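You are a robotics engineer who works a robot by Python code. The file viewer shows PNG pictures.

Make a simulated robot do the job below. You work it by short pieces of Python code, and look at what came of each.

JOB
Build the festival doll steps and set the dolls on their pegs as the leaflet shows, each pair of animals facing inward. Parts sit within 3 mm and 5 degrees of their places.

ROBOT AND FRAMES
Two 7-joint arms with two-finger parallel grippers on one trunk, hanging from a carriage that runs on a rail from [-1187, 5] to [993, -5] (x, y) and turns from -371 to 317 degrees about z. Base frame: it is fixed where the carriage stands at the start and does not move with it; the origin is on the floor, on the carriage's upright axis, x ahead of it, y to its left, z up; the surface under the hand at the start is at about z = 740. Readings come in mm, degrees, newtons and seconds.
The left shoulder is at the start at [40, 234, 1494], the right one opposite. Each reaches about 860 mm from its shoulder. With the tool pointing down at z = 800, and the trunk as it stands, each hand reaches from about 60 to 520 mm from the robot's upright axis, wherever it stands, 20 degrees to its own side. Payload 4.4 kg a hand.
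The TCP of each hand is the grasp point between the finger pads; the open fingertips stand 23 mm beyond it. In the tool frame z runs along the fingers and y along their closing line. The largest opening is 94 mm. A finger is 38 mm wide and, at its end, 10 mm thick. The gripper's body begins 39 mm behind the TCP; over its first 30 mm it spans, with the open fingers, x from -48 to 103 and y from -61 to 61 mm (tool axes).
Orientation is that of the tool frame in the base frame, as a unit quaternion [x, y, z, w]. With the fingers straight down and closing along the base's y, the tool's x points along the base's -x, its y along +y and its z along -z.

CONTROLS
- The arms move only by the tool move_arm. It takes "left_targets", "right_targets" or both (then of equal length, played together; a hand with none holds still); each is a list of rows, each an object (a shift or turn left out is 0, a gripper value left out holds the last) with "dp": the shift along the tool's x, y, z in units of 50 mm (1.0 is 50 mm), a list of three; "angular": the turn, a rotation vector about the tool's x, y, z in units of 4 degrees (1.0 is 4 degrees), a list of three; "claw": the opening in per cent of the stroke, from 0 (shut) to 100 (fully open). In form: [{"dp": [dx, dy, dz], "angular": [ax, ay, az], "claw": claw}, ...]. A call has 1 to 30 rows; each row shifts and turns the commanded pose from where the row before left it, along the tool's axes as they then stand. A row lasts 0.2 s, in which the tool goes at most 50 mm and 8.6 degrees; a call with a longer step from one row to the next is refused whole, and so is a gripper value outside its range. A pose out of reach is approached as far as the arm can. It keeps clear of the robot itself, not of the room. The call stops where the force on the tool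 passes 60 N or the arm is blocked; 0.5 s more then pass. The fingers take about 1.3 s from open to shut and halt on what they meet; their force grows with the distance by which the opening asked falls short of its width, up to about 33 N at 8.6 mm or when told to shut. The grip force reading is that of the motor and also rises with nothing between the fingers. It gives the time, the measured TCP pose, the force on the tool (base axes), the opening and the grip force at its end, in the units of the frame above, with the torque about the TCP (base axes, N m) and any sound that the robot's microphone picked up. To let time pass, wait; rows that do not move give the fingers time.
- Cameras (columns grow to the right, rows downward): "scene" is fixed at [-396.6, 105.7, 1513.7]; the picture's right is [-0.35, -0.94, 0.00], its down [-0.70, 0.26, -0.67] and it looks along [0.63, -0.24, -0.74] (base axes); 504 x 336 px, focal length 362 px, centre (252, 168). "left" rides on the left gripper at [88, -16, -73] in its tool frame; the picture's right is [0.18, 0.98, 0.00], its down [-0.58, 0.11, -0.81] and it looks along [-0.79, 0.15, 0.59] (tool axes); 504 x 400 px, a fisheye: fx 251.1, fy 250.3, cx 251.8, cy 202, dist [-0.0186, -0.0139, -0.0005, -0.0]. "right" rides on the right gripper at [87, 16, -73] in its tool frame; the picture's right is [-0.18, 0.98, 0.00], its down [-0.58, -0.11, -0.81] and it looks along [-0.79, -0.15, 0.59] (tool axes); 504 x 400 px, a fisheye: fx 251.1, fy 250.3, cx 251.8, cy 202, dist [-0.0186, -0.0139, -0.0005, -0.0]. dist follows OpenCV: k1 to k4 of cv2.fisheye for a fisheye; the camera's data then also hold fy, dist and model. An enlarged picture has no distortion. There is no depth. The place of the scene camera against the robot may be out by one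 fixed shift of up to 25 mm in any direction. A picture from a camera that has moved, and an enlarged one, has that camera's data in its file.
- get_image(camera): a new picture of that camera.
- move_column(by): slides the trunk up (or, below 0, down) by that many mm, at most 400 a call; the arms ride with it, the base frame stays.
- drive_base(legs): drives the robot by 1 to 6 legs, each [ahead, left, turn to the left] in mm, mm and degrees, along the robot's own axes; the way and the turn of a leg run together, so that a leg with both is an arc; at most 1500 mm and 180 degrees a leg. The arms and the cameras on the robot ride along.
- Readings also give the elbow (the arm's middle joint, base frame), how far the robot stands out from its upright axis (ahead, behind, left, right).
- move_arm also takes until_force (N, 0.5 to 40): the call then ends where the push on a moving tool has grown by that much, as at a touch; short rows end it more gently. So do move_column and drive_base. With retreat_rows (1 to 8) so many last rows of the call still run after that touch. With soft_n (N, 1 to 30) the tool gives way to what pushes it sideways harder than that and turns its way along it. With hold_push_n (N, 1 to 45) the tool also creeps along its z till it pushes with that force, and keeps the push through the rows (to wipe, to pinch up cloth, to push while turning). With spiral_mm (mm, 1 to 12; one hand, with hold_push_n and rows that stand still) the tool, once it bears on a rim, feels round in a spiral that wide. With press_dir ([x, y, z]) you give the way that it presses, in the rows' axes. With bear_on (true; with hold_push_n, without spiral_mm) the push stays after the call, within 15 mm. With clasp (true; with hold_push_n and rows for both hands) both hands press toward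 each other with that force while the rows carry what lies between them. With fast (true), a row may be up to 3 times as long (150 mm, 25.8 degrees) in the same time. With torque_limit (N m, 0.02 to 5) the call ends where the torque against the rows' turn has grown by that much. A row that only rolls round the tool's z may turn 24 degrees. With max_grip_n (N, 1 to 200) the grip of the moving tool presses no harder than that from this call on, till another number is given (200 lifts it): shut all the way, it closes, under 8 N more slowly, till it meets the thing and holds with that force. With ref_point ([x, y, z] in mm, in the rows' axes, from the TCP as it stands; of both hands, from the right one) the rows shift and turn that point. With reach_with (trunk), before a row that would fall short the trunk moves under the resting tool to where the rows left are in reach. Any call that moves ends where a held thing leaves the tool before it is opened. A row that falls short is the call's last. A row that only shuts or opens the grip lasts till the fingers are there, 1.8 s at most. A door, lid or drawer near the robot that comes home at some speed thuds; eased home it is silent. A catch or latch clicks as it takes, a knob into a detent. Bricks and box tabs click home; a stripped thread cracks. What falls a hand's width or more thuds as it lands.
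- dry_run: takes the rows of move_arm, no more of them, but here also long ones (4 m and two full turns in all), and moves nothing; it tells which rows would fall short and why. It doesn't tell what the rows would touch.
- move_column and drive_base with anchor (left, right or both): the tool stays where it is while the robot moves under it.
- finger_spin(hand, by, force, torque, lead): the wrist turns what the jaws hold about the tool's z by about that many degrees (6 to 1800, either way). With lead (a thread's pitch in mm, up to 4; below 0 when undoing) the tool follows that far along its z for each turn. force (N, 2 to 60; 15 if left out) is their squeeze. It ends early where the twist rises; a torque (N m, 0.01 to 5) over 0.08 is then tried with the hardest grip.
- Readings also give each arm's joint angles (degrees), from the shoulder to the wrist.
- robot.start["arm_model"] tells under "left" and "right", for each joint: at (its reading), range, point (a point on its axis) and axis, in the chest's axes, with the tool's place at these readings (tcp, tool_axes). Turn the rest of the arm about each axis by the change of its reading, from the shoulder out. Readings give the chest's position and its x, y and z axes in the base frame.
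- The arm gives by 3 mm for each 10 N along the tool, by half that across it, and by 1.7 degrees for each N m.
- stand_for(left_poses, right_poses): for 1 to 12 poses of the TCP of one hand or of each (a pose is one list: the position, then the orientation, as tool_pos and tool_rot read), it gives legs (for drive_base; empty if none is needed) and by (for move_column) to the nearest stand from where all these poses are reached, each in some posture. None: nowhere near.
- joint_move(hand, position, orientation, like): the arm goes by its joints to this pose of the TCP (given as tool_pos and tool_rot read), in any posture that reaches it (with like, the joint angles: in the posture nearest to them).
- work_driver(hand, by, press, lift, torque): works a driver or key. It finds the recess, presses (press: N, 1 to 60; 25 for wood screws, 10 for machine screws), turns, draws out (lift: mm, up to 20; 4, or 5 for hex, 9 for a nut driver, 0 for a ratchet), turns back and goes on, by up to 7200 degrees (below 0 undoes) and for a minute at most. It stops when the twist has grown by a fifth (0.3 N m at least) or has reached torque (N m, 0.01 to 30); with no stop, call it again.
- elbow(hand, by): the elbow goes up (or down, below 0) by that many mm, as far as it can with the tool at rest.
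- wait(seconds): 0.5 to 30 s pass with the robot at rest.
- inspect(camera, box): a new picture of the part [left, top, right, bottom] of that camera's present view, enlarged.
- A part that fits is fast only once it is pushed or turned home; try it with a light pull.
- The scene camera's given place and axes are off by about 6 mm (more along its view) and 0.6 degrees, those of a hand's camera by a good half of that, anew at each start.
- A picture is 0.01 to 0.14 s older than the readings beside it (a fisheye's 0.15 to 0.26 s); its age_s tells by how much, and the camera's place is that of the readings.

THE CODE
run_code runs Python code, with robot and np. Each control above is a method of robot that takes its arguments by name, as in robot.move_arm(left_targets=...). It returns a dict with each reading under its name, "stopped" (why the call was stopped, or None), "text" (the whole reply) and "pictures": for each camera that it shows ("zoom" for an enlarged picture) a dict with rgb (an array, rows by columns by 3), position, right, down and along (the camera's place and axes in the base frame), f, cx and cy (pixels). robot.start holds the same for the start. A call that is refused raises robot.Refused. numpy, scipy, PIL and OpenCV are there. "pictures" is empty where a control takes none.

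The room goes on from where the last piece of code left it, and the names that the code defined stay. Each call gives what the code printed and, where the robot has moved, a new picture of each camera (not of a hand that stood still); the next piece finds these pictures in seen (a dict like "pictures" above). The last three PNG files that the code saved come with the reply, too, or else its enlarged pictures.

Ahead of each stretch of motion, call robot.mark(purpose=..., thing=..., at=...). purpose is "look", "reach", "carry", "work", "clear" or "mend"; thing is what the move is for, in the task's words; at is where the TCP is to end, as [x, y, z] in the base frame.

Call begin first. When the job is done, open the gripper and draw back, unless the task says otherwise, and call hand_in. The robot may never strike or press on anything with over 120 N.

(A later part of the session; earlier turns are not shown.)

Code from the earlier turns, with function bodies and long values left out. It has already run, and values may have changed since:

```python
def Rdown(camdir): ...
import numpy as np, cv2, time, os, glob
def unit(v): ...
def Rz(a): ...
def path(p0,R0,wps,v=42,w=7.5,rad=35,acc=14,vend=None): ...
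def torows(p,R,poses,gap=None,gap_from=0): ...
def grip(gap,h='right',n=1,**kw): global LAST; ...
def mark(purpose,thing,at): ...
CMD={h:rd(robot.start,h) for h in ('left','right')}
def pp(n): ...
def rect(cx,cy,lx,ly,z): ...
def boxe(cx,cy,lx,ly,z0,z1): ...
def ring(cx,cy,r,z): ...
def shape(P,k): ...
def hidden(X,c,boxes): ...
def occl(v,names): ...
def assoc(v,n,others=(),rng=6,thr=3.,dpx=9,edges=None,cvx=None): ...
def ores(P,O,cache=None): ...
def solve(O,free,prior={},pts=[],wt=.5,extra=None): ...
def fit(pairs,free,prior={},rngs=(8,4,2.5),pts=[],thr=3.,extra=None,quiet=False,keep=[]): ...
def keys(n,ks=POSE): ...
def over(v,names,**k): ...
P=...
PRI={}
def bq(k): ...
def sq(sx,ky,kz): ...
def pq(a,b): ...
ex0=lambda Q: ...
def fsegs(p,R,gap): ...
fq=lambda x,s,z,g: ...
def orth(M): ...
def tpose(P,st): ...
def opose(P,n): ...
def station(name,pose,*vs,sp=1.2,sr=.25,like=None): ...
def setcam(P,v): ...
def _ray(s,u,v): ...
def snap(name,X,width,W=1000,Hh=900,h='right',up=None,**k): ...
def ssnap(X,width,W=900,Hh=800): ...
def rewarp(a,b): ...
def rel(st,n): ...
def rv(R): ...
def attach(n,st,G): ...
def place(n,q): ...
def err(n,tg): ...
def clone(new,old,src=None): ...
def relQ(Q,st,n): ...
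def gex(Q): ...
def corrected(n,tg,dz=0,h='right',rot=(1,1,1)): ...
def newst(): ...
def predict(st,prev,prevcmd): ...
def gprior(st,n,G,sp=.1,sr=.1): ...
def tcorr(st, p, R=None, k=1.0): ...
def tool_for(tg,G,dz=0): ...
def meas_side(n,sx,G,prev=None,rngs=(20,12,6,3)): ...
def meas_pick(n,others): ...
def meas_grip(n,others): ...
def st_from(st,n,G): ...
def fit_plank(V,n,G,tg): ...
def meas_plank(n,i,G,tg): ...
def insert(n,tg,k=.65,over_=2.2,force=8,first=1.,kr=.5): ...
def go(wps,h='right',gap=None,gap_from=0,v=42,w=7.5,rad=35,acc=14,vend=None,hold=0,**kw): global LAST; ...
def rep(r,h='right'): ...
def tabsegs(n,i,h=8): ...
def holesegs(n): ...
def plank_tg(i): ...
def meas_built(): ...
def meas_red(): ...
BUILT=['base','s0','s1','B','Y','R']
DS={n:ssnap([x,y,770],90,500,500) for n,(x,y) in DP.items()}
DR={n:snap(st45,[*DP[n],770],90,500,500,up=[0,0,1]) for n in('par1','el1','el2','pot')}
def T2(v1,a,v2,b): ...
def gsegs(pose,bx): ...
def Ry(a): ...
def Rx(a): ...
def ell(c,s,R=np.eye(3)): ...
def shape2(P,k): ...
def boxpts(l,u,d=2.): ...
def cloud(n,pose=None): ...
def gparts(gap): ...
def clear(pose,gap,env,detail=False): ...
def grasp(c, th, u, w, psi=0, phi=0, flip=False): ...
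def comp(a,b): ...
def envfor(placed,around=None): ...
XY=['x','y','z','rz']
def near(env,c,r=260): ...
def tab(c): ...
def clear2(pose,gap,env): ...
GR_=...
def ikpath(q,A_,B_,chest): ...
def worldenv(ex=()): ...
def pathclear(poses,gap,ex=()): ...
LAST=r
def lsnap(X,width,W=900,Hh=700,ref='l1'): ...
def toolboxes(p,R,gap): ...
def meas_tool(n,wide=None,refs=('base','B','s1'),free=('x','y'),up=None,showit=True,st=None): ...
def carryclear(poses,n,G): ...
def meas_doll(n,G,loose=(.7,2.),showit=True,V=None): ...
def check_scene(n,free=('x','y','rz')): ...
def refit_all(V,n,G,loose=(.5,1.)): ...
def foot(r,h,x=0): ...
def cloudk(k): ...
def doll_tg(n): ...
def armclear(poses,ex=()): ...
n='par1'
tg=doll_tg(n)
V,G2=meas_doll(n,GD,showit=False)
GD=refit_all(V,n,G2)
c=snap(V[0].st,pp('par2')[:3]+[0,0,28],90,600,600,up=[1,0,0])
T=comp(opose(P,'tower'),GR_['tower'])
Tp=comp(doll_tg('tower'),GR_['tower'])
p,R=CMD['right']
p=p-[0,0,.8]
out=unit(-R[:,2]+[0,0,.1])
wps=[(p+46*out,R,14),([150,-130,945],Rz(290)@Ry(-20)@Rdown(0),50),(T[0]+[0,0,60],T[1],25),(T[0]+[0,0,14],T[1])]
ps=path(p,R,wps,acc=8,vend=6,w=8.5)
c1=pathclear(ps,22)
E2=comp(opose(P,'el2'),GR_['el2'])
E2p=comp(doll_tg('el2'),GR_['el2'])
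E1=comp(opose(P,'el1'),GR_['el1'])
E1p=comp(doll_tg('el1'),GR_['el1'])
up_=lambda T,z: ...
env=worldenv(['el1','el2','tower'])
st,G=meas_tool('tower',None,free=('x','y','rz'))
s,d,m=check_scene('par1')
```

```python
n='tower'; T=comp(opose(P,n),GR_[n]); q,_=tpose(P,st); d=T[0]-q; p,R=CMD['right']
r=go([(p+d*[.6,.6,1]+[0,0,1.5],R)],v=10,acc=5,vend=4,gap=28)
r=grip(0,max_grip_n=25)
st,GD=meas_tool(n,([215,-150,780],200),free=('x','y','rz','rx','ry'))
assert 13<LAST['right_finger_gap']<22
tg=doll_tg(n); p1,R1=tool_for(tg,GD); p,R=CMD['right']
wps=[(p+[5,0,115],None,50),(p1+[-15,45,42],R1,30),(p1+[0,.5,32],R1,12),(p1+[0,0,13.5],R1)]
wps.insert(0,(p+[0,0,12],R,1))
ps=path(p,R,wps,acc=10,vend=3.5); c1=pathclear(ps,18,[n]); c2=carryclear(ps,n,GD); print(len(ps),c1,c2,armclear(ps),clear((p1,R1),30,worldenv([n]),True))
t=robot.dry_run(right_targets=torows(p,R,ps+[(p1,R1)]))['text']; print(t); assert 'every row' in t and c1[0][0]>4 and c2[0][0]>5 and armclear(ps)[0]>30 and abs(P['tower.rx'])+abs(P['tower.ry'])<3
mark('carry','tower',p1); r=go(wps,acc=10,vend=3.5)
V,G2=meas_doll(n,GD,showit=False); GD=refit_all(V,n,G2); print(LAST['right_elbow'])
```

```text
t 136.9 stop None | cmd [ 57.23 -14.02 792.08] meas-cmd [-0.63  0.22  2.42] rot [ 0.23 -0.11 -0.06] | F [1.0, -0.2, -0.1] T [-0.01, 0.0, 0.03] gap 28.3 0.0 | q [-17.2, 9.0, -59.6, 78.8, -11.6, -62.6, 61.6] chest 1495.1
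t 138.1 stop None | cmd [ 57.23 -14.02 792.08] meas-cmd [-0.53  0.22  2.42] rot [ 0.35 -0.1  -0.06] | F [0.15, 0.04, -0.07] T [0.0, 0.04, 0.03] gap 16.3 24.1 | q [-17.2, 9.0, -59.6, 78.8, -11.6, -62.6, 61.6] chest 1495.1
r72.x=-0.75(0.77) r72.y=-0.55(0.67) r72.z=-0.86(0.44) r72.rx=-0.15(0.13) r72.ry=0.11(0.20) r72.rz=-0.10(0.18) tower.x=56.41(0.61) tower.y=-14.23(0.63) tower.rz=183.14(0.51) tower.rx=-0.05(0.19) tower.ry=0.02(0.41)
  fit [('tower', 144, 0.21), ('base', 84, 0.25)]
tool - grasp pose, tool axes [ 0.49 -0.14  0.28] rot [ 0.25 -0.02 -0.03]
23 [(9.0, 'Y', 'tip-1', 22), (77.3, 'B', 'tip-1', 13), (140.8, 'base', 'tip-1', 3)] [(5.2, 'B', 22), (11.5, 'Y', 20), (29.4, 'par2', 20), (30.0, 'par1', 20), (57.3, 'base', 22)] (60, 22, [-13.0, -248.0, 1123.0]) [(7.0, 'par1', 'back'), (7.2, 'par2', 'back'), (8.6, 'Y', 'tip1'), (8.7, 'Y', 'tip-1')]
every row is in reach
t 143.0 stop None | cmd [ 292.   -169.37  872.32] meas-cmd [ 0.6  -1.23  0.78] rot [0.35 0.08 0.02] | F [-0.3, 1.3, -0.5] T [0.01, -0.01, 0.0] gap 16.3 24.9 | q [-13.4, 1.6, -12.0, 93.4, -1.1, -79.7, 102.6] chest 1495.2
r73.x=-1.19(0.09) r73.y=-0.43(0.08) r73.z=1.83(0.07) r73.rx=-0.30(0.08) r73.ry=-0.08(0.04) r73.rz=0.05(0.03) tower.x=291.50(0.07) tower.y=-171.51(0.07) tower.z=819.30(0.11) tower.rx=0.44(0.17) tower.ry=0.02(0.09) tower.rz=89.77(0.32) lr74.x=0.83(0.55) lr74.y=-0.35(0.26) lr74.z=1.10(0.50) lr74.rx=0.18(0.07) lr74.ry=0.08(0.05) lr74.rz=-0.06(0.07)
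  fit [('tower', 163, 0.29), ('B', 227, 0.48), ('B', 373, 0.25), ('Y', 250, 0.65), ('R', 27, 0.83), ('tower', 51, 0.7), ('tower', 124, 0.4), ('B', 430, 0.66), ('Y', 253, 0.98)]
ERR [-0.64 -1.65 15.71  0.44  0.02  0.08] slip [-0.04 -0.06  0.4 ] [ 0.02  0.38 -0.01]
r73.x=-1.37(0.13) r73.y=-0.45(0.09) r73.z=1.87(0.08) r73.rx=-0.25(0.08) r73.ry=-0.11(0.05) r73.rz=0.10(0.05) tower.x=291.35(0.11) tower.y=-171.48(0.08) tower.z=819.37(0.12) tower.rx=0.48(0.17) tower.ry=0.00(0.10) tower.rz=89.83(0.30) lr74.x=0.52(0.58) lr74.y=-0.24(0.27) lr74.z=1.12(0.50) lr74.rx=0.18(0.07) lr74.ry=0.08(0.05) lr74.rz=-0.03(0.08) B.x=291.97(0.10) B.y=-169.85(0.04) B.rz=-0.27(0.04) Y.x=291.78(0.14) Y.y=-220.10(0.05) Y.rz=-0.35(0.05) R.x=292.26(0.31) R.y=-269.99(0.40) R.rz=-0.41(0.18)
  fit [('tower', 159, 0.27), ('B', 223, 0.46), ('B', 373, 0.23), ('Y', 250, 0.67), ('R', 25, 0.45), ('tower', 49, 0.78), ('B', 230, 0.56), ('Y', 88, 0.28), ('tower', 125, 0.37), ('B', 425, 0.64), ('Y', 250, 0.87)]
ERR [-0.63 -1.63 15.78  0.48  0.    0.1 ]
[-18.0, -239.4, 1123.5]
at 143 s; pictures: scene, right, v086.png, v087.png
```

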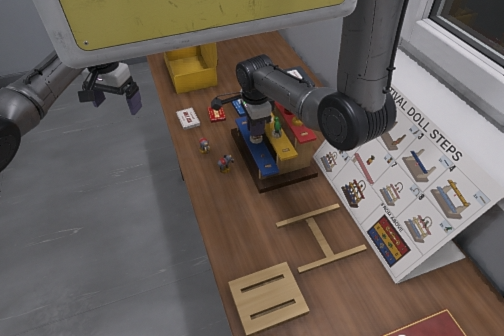

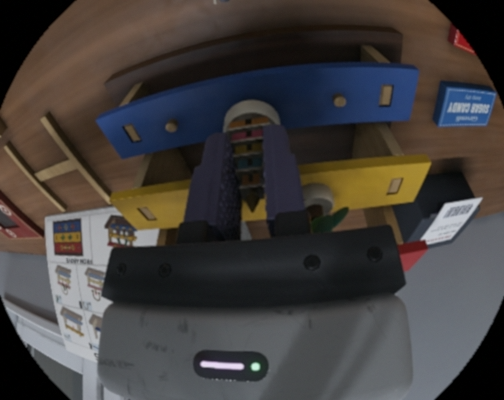

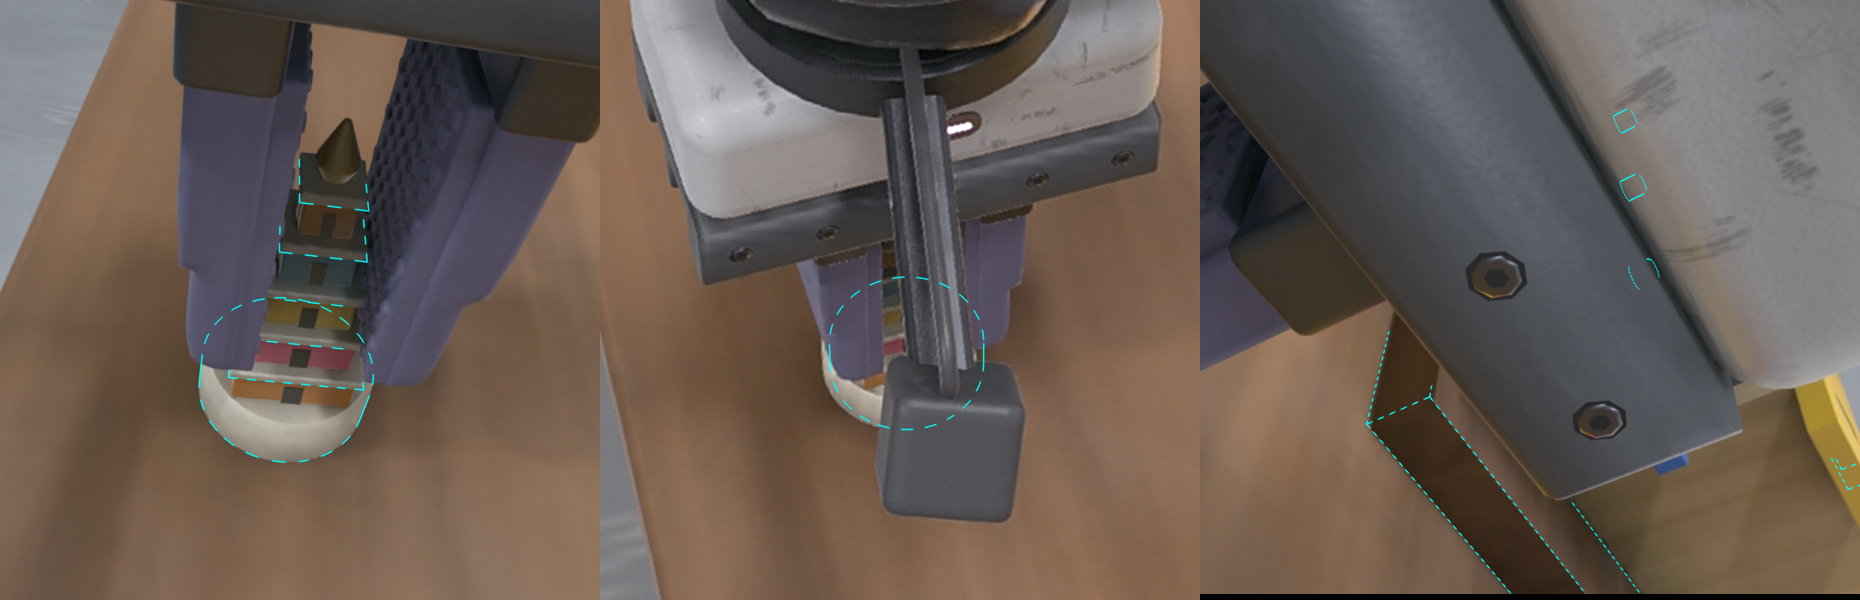

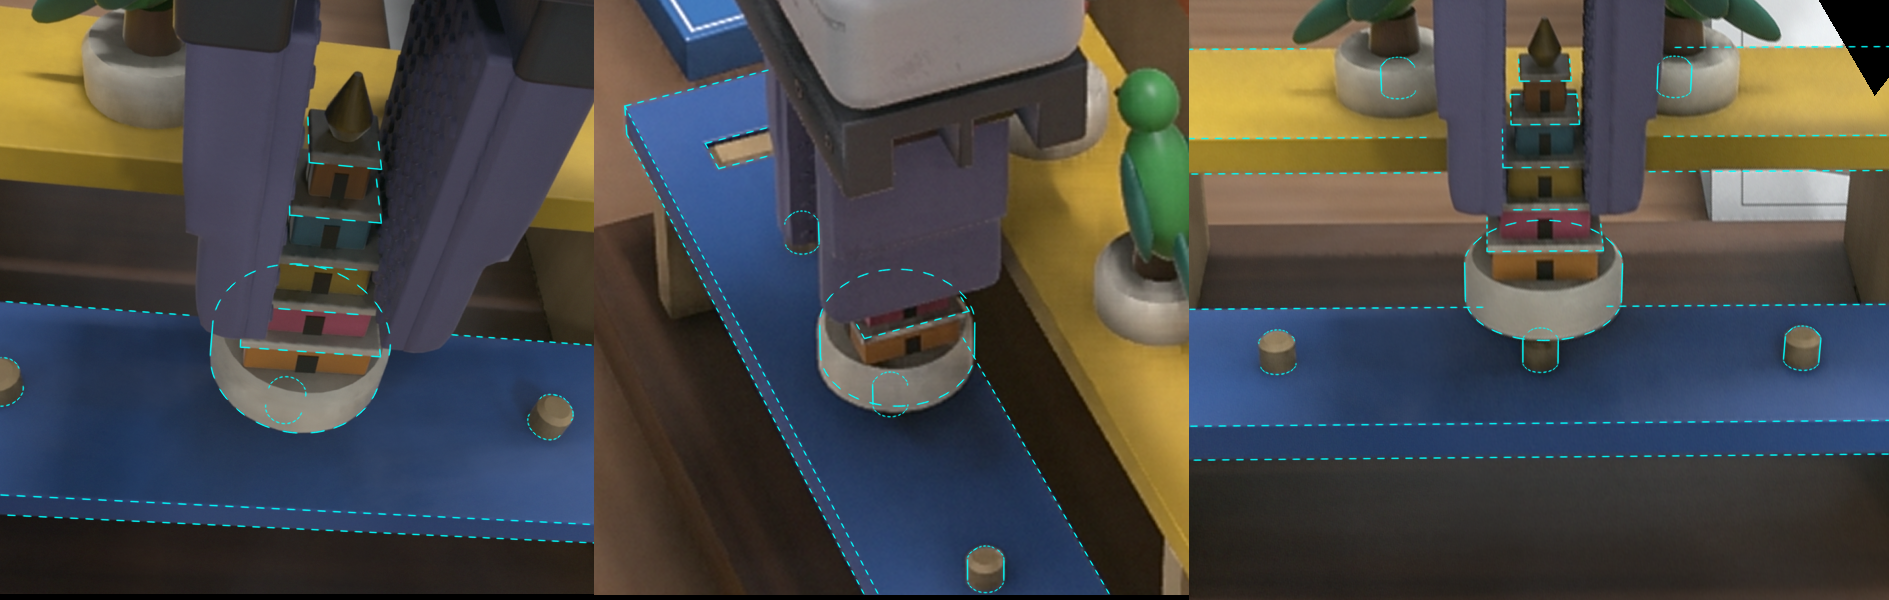

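```python
tg=doll_tg(n)
r=insert(n,tg,k=.7,over_=1.2,force=4.5,first=3,kr=0)
V,G2=meas_doll(n,GD,showit=False); GD=refit_all(V,n,G2)
```

```text
t 144.8 stop stopped in row 6 (right hand): the force on the tool changed by as much as was asked; the commanded pose now lies on the row's line, as far along as the tool got | cmd [ 292.44 -168.23  859.36] meas-cmd [-0.74  0.93  0.04] rot [0.35 0.08 0.02] | F [-0.4, 0.6, 0.9] T [0.0, 0.02, 0.03] gap 16.3 24.1 | q [-12.7, 1.1, -12.0, 90.2, -1.4, -77.2, 102.6] chest 1495.2
r75.x=-0.17(0.09) r75.y=-1.74(0.06) r75.z=-1.31(0.07) r75.rx=-0.33(0.08) r75.ry=-0.08(0.04) r75.rz=0.04(0.04) tower.x=291.73(0.08) tower.y=-169.14(0.09) tower.z=803.38(0.13) tower.rx=-0.15(0.18) tower.ry=-0.18(0.12) tower.rz=89.97(0.32) lr76.x=0.17(0.57) lr76.y=-0.97(0.25) lr76.z=0.71(0.50) lr76.rx=0.14(0.07) lr76.ry=0.02(0.05) lr76.rz=-0.00(0.07)
  fit [('tower', 148, 0.24), ('B', 199, 0.44), ('B', 384, 0.31), ('Y', 207, 0.63), ('R', 29, 1.18), ('tower', 47, 1.31), ('tower', 86, 0.36), ('B', 398, 0.66), ('Y', 224, 0.69)]
ERR [-0.24  0.71 -0.21 -0.15 -0.18  0.24] slip [ 0.4   0.11 -0.89] [-0.21 -0.55 -0.22]
r75.x=-0.31(0.14) r75.y=-1.19(0.08) r75.z=-1.20(0.08) r75.rx=-0.21(0.09) r75.ry=-0.12(0.05) r75.rz=0.09(0.05) tower.x=291.62(0.12) tower.y=-168.59(0.09) tower.z=803.39(0.13) tower.rx=-0.06(0.19) tower.ry=-0.23(0.12) tower.rz=90.08(0.31) lr76.x=0.07(0.60) lr76.y=0.10(0.27) lr76.z=0.66(0.51) lr76.rx=0.10(0.07) lr76.ry=0.04(0.05) lr76.rz=0.01(0.08) B.x=291.89(0.11) B.y=-169.24(0.04) B.rz=-0.22(0.03) Y.x=291.75(0.15) Y.y=-220.08(0.06) Y.rz=-0.34(0.05) R.x=292.24(0.30) R.y=-269.91(0.40) R.rz=-0.40(0.18)
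  fit [('tower', 148, 0.27), ('B', 194, 0.35), ('B', 385, 0.27), ('Y', 208, 0.89), ('R', 30, 0.66), ('tower', 57, 0.69), ('B', 235, 0.46), ('Y', 80, 0.18), ('tower', 86, 0.47), ('B', 408, 0.6), ('Y', 235, 0.82)]
ERR [-0.27  0.65 -0.2  -0.06 -0.23  0.3 ]
at 145 s; pictures: scene, right, v088.png
```

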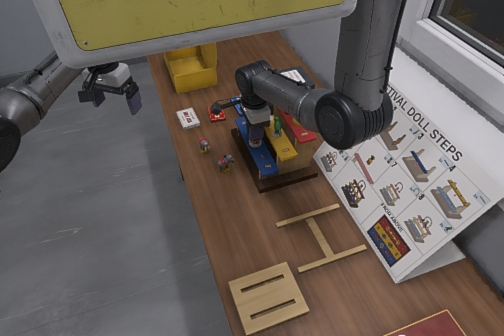

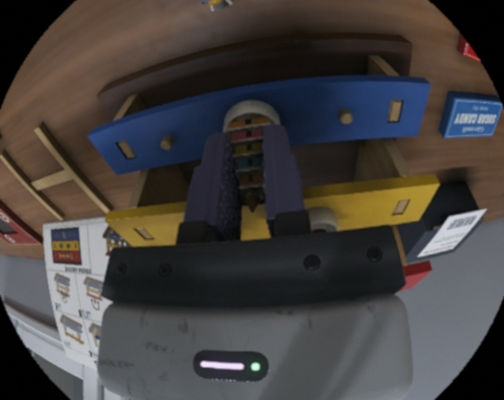

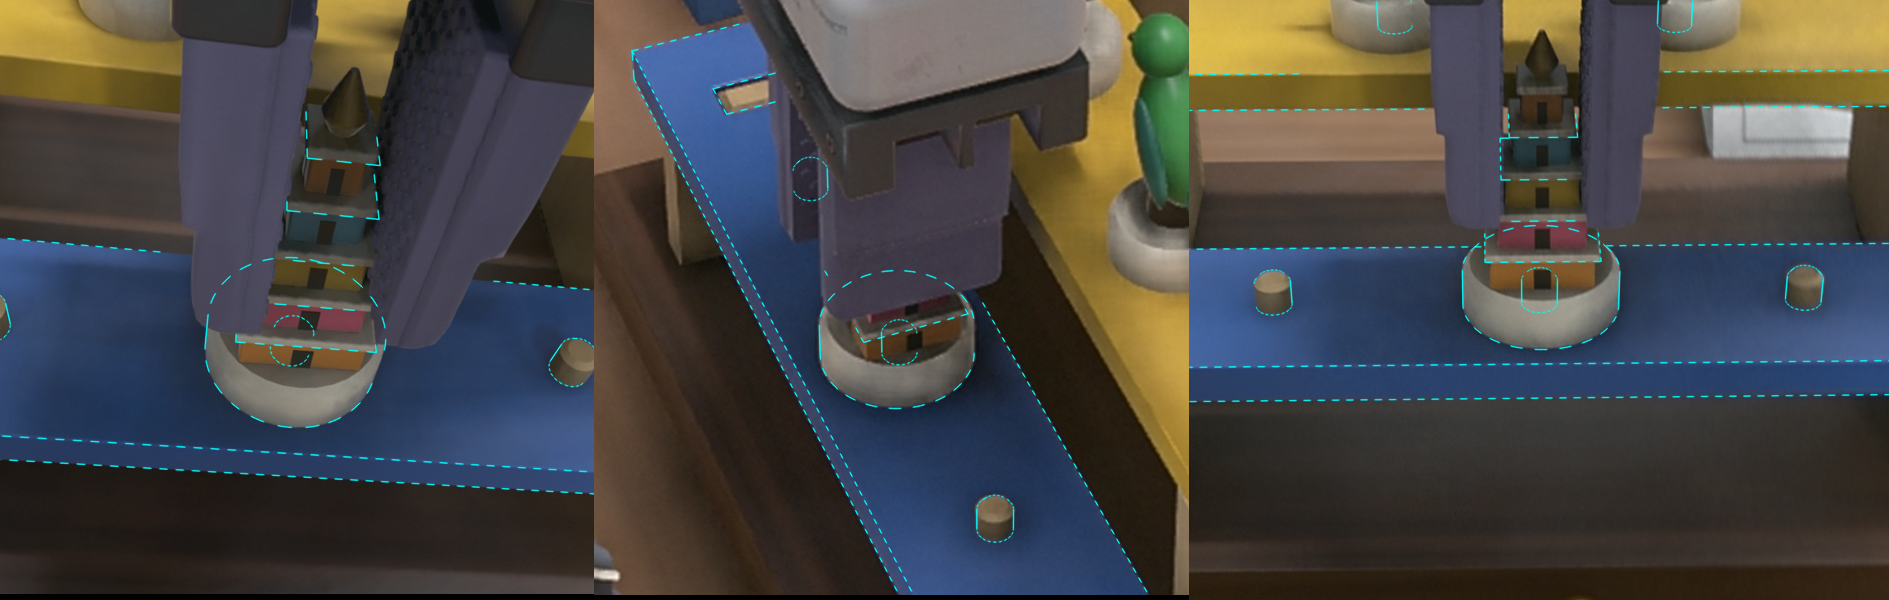

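```python
PLACED=['pot','arch','par2','par1','tower']; n='el2'
s,d,m=check_scene(n); assert d<2 and m>120
GR_['el2']=grasp([-3,0,35],0,-9,18.5,flip=True); GR_['el1']=grasp([-3,0,35],0,9,18.5)
T=comp(opose(P,n),GR_[n]); p,R=CMD['right']
wps=[(p+[0,3,42],R,22),([T[0][0],T[0][1],890],T[1],45),(T[0]+[0,0,16],T[1])]
ps=path(p,R,wps,acc=9,vend=5); c1=pathclear(ps,32); print(len(ps),c1,armclear(ps)); assert c1[0][0]>3
mark('clear','tower',wps[0][0]); r=grip(33)
mark('reach','first elephant',T[0]); r=go(wps,acc=9,vend=5)
st,G=meas_tool(n,([300,-130,765],260),refs=('B','base','el1'),free=('x','y','rz'))
```

```text
el2.x=282.90(0.08) el2.y=-69.56(0.06) el2.rz=-82.31(0.36)
  fit [('el2', 208, 0.73)]
el2 moved [-0.1   0.13  0.    0.    0.    0.07]
12 [(3.4, 'el2', 'tip1', 11), (6.2, 'tower', 'tip-1', 0)] (58, 0, [-13.0, -236.0, 1123.0])
t 145.5 stop None | cmd [ 292.44 -168.23  859.36] meas-cmd [-0.74  0.83  0.04] rot [0.35 0.08 0.02] | F [-0.27, 0.32, 0.35] T [-0.02, 0.02, -0.05] gap 33.1 0.0 | q [-12.7, 1.1, -12.0, 90.2, -1.4, -77.2, 102.6] chest 1495.2
t 148.3 stop None | cmd [281.3  -57.67 807.93] meas-cmd [1.8  0.37 1.77] rot [-0.09  0.08 -0.31] | F [-1.1, 0.0, 0.4] T [0.0, -0.01, -0.02] gap 33.1 0.1 | q [-7.7, -7.2, -20.4, 72.0, -10.3, -67.7, 106.2] chest 1494.9
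r77.x=-1.60(0.13) r77.y=-0.52(0.12) r77.z=-0.33(0.13) r77.rx=-0.23(0.07) r77.ry=0.03(0.06) r77.rz=-0.03(0.06) el2.x=282.85(0.11) el2.y=-69.61(0.08) el2.rz=-82.05(0.21)
  fit [('el2', 293, 0.84), ('B', 6, 2.21), ('base', 139, 0.48), ('el1', 76, 1.21), ('el2', 73, 0.48)]
tool - grasp pose, tool axes [ -0.22   0.26 -17.44] rot [-0.31  0.1  -0.6 ]
at 148 s; pictures: scene, right, v089.png
```

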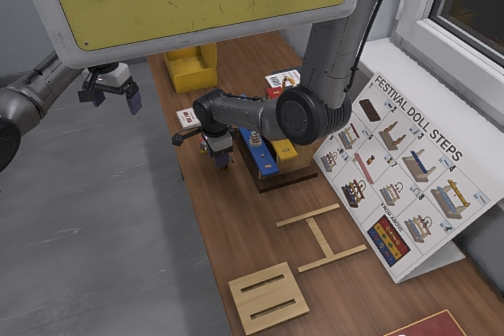

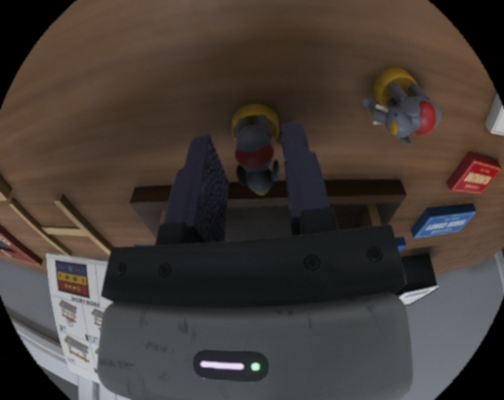

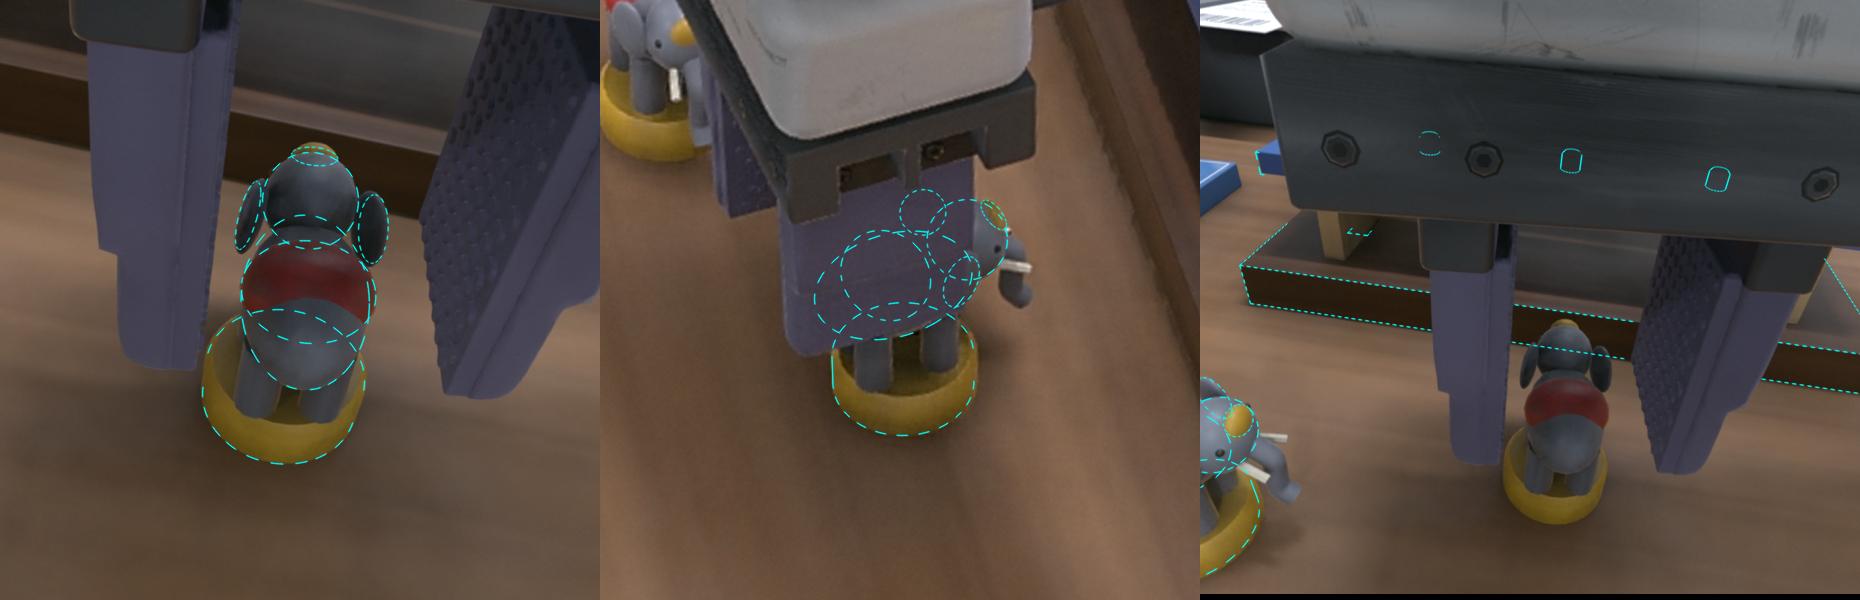

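```python
p,R=CMD['right']; print(LAST['right_elbow'])
XE=snap(st,pp('el1')[:3]+[0,0,28],100,700,700,up=[0,0,1])
r=go([(p+2*R[:,0]-[0,0,16.3],R)],v=10,acc=5,vend=4)
r=grip(0,max_grip_n=25)
st,GD=meas_tool(n,([300,-130,765],260),refs=('base','el1'),free=('x','y','rz','rx','ry'))
assert 18<LAST['right_finger_gap']<26 and abs(P[n+'.rx'])+abs(P[n+'.ry'])<3
tg=doll_tg(n); p1,R1=tool_for(tg,GD); p,R=CMD['right']
wps=[(p+[0,0,12],R,1),(p+[-8,0,105],None,40),(p1+[-2,45,36],R1,25),(p1+[0,1,30],R1,12),(p1+[0,.5,13.5],R1)]
ps=path(p,R,wps,acc=10,vend=3.5); c1=pathclear(ps,22,[n]); c2=carryclear(ps,n,GD); print(len(ps),c1,c2,armclear(ps),clear((p1,R1),27,worldenv([n]),True))
t=robot.dry_run(right_targets=torows(p,R,ps+[(p1,R1)]))['text']; print(t); assert 'every row' in t and c1[0][0]>4 and c2[0][0]>5 and armclear(ps)[0]>30
mark('carry','first elephant',p1); r=go(wps,acc=10,vend=3.5)
V,G2=meas_doll(n,GD,showit=False); GD=refit_all(V,n,G2); print(LAST['right_elbow'])
```

```text
[19.6, -174.6, 1124.7]
t 149.3 stop None | cmd [281.03 -55.69 791.63] meas-cmd [0.37 1.39 0.97] rot [-0.09  0.08 -0.31] | F [-0.6, 0.4, -0.3] T [-0.02, -0.02, 0.02] gap 33.1 0.1 | q [-6.2, -7.7, -20.1, 67.1, -10.5, -64.3, 106.8] chest 1494.9
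t 150.5 stop None | cmd [281.03 -55.69 791.63] meas-cmd [0.07 0.89 1.07] rot [-0.17  0.15  0.17] | F [0.01, 0.27, 0.21] T [-0.01, -0.03, 0.0] gap 20.2 22.6 | q [-6.1, -7.6, -20.2, 67.0, -10.4, -64.4, 106.3] chest 1494.9
r78.x=0.63(0.16) r78.y=0.20(0.15) r78.z=-0.89(0.15) r78.rx=0.08(0.08) r78.ry=-0.17(0.08) r78.rz=0.12(0.11) el2.x=283.47(0.15) el2.y=-69.81(0.11) el2.rz=-81.61(0.34) el2.rx=0.32(0.22) el2.ry=0.38(0.20)
  fit [('el2', 176, 0.87), ('base', 123, 0.23), ('el1', 72, 0.91), ('el2', 54, 0.51)]
tool - grasp pose, tool axes [3.64 0.16 0.18] rot [-0.41 -0.4  -0.4 ]
21 [(7.4, 'Y', 'tip-1', 20), (48.5, 'el1', 'fin1', 0), (51.4, 'tower', 'tip-1', 14), (66.5, 'B', 'tip-1', 4)] [(13.4, 'B', 20), (14.0, 'Y', 18), (18.5, 'tower', 20), (23.7, 's1', 20), (28.2, 'par1', 20)] (69, 20, [17.0, -396.0, 1157.0]) [(1.3, 'Y', 'fin-1'), (4.3, 'Y', 'tip-1'), (4.3, 's1', 'tip-1'), (9.7, 's1', 'fin-1')]
every row is in reach
t 155.0 stop None | cmd [ 218.26 -168.27  870.38] meas-cmd [ 1.44 -0.43  1.12] rot [ 0.01  0.11 -0.29] | F [0.0, 0.3, -0.4] T [-0.04, 0.02, 0.02] gap 20.2 22.9 | q [-10.8, 26.2, -43.1, 100.2, 11.3, -73.8, 46.0] chest 1494.9
r79.x=0.37(0.08) r79.y=0.90(0.08) r79.z=-0.19(0.08) r79.rx=-0.15(0.07) r79.ry=0.07(0.08) r79.rz=0.04(0.05) el2.x=234.98(0.12) el2.y=-167.96(0.09) el2.z=818.56(0.10) el2.rx=-0.24(0.17) el2.ry=-0.10(0.16) el2.rz=-1.34(0.22) lr80.x=0.24(0.62) lr80.y=-0.13(0.24) lr80.z=0.92(0.52) lr80.rx=0.15(0.07) lr80.ry=0.03(0.05) lr80.rz=0.01(0.08)
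  fit [('el2', 197, 0.73), ('B', 108, 0.24), ('B', 143, 0.19), ('Y', 128, 0.41), ('R', 115, 0.68), ('el2', 19, 0.36), ('el2', 129, 1.48), ('B', 346, 0.58), ('Y', 191, 0.65), ('R', 40, 0.23)]
ERR [ 1.09  1.05 14.97 -0.24 -0.1  -1.11] slip [ 0.56  0.28 -0.59] [ 0.09 -0.29  0.86]
r79.x=0.29(0.13) r79.y=0.97(0.10) r79.z=-0.25(0.12) r79.rx=-0.24(0.08) r79.ry=0.17(0.11) r79.rz=0.05(0.06) el2.x=234.69(0.14) el2.y=-167.93(0.10) el2.z=818.60(0.11) el2.rx=-0.32(0.17) el2.ry=-0.01(0.16) el2.rz=-1.31(0.21) lr80.x=0.08(0.62) lr80.y=-0.10(0.30) lr80.z=0.95(0.52) lr80.rx=0.16(0.07) lr80.ry=0.05(0.05) lr80.rz=0.02(0.08) B.x=291.69(0.09) B.y=-169.21(0.04) B.rz=-0.18(0.04) Y.x=291.57(0.10) Y.y=-219.96(0.11) Y.rz=-0.28(0.07) R.x=292.45(0.20) R.y=-269.99(0.20) R.rz=-0.31(0.11)
  fit [('el2', 198, 0.67), ('B', 106, 0.23), ('B', 145, 0.19), ('Y', 130, 0.48), ('R', 115, 0.55), ('el2', 21, 0.69), ('B', 186, 0.38), ('Y', 30, 0.79), ('el2', 118, 1.32), ('B', 344, 0.58), ('Y', 190, 0.65), ('R', 38, 0.06)]
ERR [ 1.    1.1  15.01 -0.32 -0.01 -1.13]
[-2.5, -380.4, 1153.4]
at 155 s; pictures: scene, right, v090.png, v091.png
```

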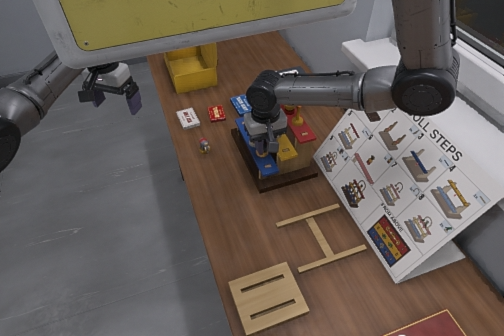

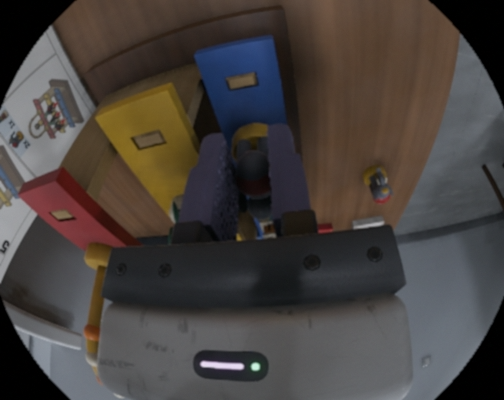

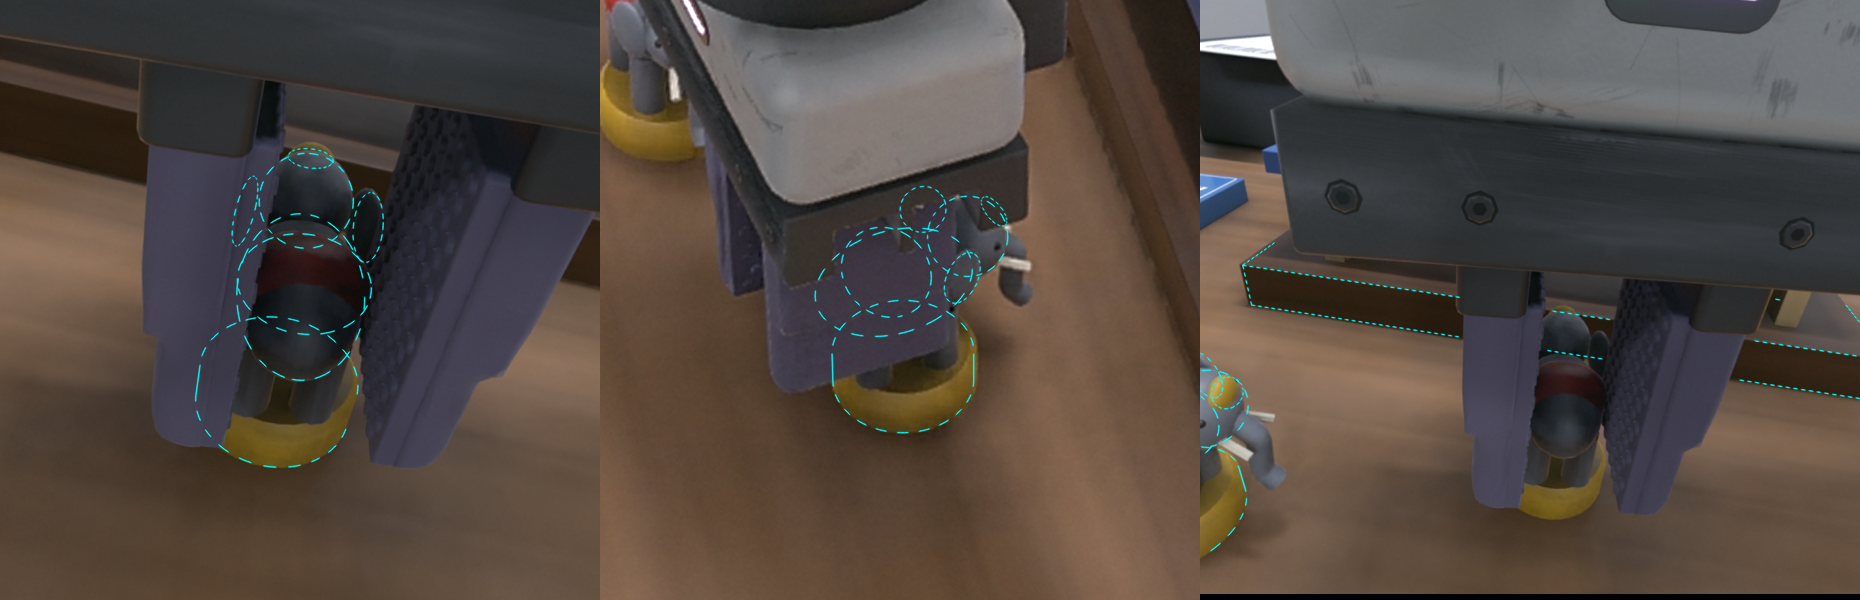

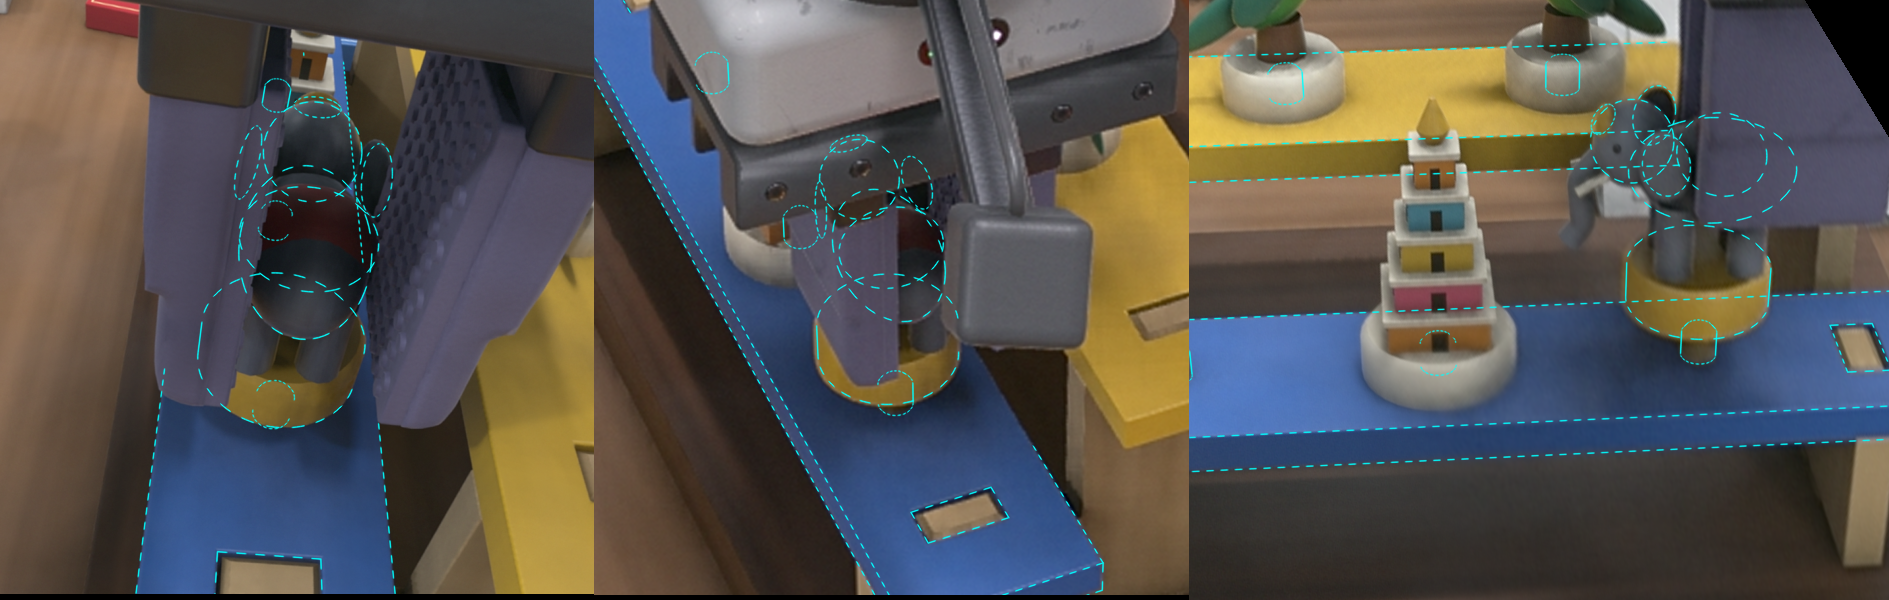

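```python
P['el_r']=16.
a,b,s,l=V; oc=BUILT+[n]+PLACED
O=fit([(a,[n],oc),(s,[n],oc),(l,[n],oc),(XE,['el1']),(DS['el1'],['el1']),(DR['el1'],['el1'])],keys(n)+keys('el1',XY)+[k for k in P if k.startswith('el_')],{**{k:v for k,v in PRI.items() if k!=n+'.z'},'el1.z':(738.4,.05),'el_r':(16,.1)},rngs=(4,3,2.5),thr=4,extra=gprior(a.st,n,GD,.7,1.))
tg=doll_tg(n); e=err(n,tg); print(e); GD=rel(a.st,n); assert np.abs(e[:2]).max()<2
def insert2(n,tg,k=.65,over_=1.2,force=4.5):
    e=err(n,tg); p,R=CMD['right']; q=pp(n)[:3]; D=Rz(-.7*e[5]); p=q+D@(p-q); R=D@R; d=np.array([-k*e[0],-k*e[1],0])
    return go([(p+d-[0,0,3],R),(p+d-[0,0,e[2]+over_],R)],v=4,acc=4,rad=1,until_force=force)
r=insert2(n,tg)
V,G2=meas_doll(n,GD,showit=False); GD=refit_all(V,n,G2)
```

```text
el2.x=235.16(0.09) el2.y=-167.62(0.07) el2.z=818.63(0.08) el2.rx=0.30(0.14) el2.ry=0.18(0.20) el2.rz=-1.19(0.22) el1.x=379.21(0.07) el1.y=-36.32(0.03) el1.z=738.37(0.04) el1.rz=-172.01(0.17) el_r=16.10(0.03) el_hx=14.92(0.09) el_hz=41.05(0.10) el_hr=8.50(0.05) el_bx=-2.39(0.10) el_bz=33.34(0.08) el_bl=17.71(0.10) el_bw=11.09(0.08) el_bh=11.20(0.15) el_kx=-3.95(0.10) el_kz=36.92(0.13) el_kl=9.62(0.14) el_kw=11.58(0.07) el_kh=8.37(0.22) el_ex=9.02(0.10) el_ey=11.15(0.10) el_ez=40.86(0.10) el_ea=22.01(1.69) el_fx=21.18(0.12) el_fz=46.16(0.10)
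  fit [('el2', 193, 0.41), ('el2', 28, 1.41), ('el2', 127, 0.65), ('el1', 264, 0.51), ('el1', 231, 0.71), ('el1', 212, 0.67)]
[ 1.47  1.41 15.03  0.3   0.18 -1.01]
t 156.8 stop stopped in row 6 (right hand): the force on the tool changed by as much as was asked; the commanded pose now lies on the row's line, as far along as the tool got | cmd [ 217.31 -169.39  857.06] meas-cmd [-0.01  0.49  0.04] rot [ 0.12 -0.   -0.42] | F [-0.5, -0.4, 0.2] T [-0.05, -0.01, 0.02] gap 20.2 22.4 | q [-10.5, 25.6, -43.5, 97.3, 11.0, -71.4, 45.1] chest 1494.9
r81.x=1.21(0.07) r81.y=-0.03(0.07) r81.z=-1.27(0.08) r81.rx=-0.23(0.07) r81.ry=0.28(0.09) r81.rz=0.20(0.05) el2.x=233.31(0.09) el2.y=-168.45(0.07) el2.z=803.69(0.09) el2.rx=0.28(0.14) el2.ry=0.24(0.14) el2.rz=-0.20(0.21) lr82.x=-0.17(0.64) lr82.y=-0.18(0.29) lr82.z=0.45(0.53) lr82.rx=0.10(0.07) lr82.ry=0.02(0.05) lr82.rz=0.01(0.08)
  fit [('el2', 211, 0.54), ('B', 115, 0.21), ('B', 130, 0.22), ('Y', 117, 0.48), ('R', 94, 0.88), ('el2', 31, 0.7), ('el2', 128, 0.89), ('B', 325, 0.66), ('Y', 203, 0.78)]
ERR [-0.38  0.59  0.09  0.28  0.24 -0.02] slip [ 0.38  0.07 -0.48] [ 0.14  0.07 -0.26]
r81.x=1.19(0.12) r81.y=0.01(0.09) r81.z=-1.22(0.11) r81.rx=-0.20(0.08) r81.ry=0.20(0.11) r81.rz=0.20(0.06) el2.x=233.36(0.11) el2.y=-168.38(0.08) el2.z=803.74(0.10) el2.rx=0.31(0.15) el2.ry=0.19(0.14) el2.rz=-0.21(0.21) lr82.x=-0.17(0.64) lr82.y=-0.14(0.33) lr82.z=0.47(0.53) lr82.rx=0.10(0.07) lr82.ry=0.01(0.06) lr82.rz=0.01(0.08) B.x=291.75(0.07) B.y=-169.18(0.04) B.rz=-0.20(0.04) Y.x=291.52(0.12) Y.y=-219.95(0.13) Y.rz=-0.29(0.08) R.x=292.37(0.25) R.y=-270.01(0.34) R.rz=-0.30(0.16)
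  fit [('el2', 207, 0.47), ('B', 110, 0.16), ('B', 129, 0.19), ('Y', 117, 0.39), ('R', 93, 0.83), ('el2', 31, 0.43), ('B', 221, 0.41), ('Y', 4, 0.54), ('el2', 124, 0.79), ('B', 323, 0.66), ('Y', 200, 0.81)]
ERR [-0.4   0.6   0.14  0.31  0.19 -0.01]
at 157 s; pictures: scene, right, v092.png
```

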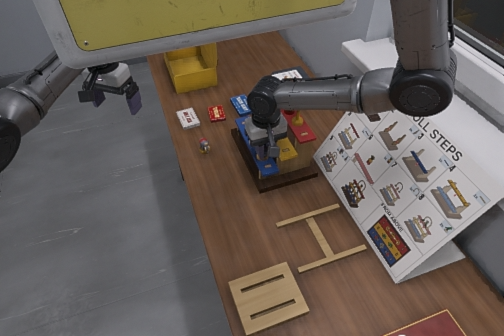

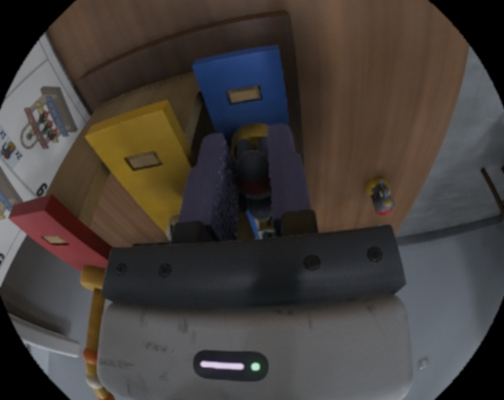

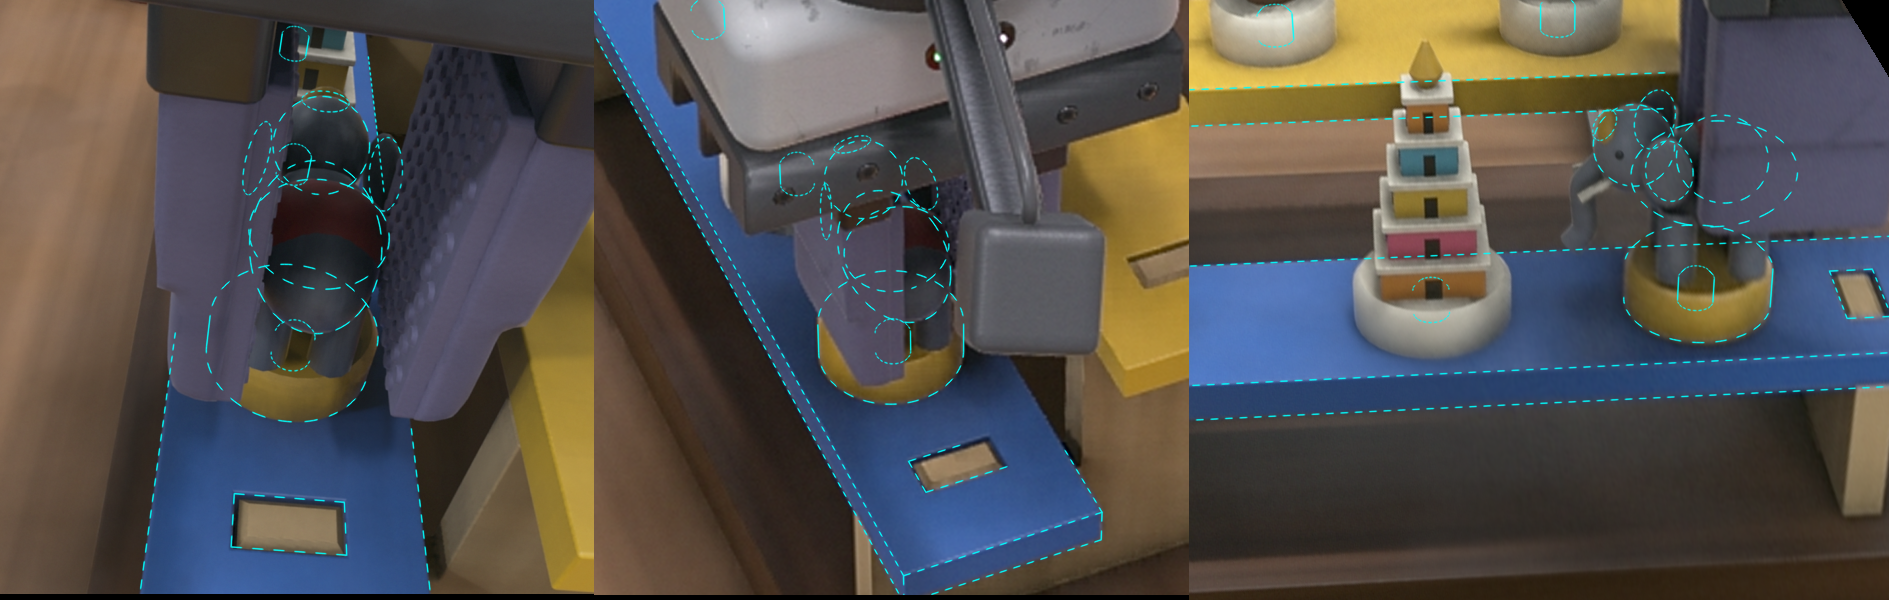

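```python
PLACED=['pot','arch','par2','par1','tower','el2']; n='el1'
s,d,m=check_scene(n); assert d<2 and m>120
GR_['el1']=grasp([-3,0,35],0,11.5,18.5)
T=comp(opose(P,n),GR_[n]); p,R=CMD['right']
wps=[(p+[-4,0,45],R,18),([260,-100,905],None,35),([T[0][0],T[0][1],875],T[1],45),(T[0]+[0,0,16],T[1])]
ps=path(p,R,wps,acc=8,vend=5); c1=pathclear(ps,28); print(len(ps),c1,armclear(ps)); assert armclear(ps)[0]>30
t=robot.dry_run(right_targets=torows(p,R,ps+[T]))['text']; print(t); assert 'every row' in t
mark('clear','first elephant',wps[0][0]); r=grip(28)
mark('reach','second elephant',T[0]); r=go(wps,acc=8,vend=5,gap=33,gap_from=6)
st,G=meas_tool(n,([385,-150,780],200),refs=('B','base','s0'),free=('x','y','rz'))
```

```text
el1.x=379.22(0.07) el1.y=-36.18(0.05) el1.rz=-171.74(0.30)
  fit [('el1', 229, 0.5)]
el1 moved [0.01 0.14 0.   0.   0.   0.27]
15 [(1.8, 'el2', 'tip1', 0), (2.0, 'el1', 'tip1', 14), (55.2, 'tower', 'tip-1', 6)] (66, 0, [-1.0, -379.0, 1151.0])
every row is in reach
t 157.5 stop None | cmd [ 217.31 -169.39  857.06] meas-cmd [-0.01  0.49  0.04] rot [ 0.12 -0.   -0.42] | F [0.17, -0.11, 0.23] T [-0.02, 0.02, -0.02] gap 28.7 0.1 | q [-10.5, 25.6, -43.5, 97.3, 11.0, -71.4, 45.1] chest 1494.9
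t 160.8 stop None | cmd [393.57 -34.09 807.87] meas-cmd [1.23 1.79 0.83] rot [ 0.11  0.01 -0.24] | F [-0.2, -0.6, 0.3] T [0.0, -0.01, 0.03] gap 33.3 0.0 | q [17.9, -1.5, -46.4, 48.9, 13.5, -63.1, 31.1] chest 1494.9
r83.x=0.99(0.16) r83.y=0.09(0.08) r83.z=0.97(0.12) r83.rx=0.03(0.06) r83.ry=0.28(0.07) r83.rz=-0.06(0.06) el1.x=379.28(0.11) el1.y=-36.31(0.07) el1.rz=-172.10(0.19)
  fit [('el1', 314, 0.66), ('B', 242, 0.85), ('base', 125, 2.03), ('s0', 84, 0.37), ('el1', 141, 0.49)]
tool - grasp pose, tool axes [ -2.34   1.85 -17.81] rot [0.15 0.28 0.06]
at 161 s; pictures: scene, right, v093.png
```

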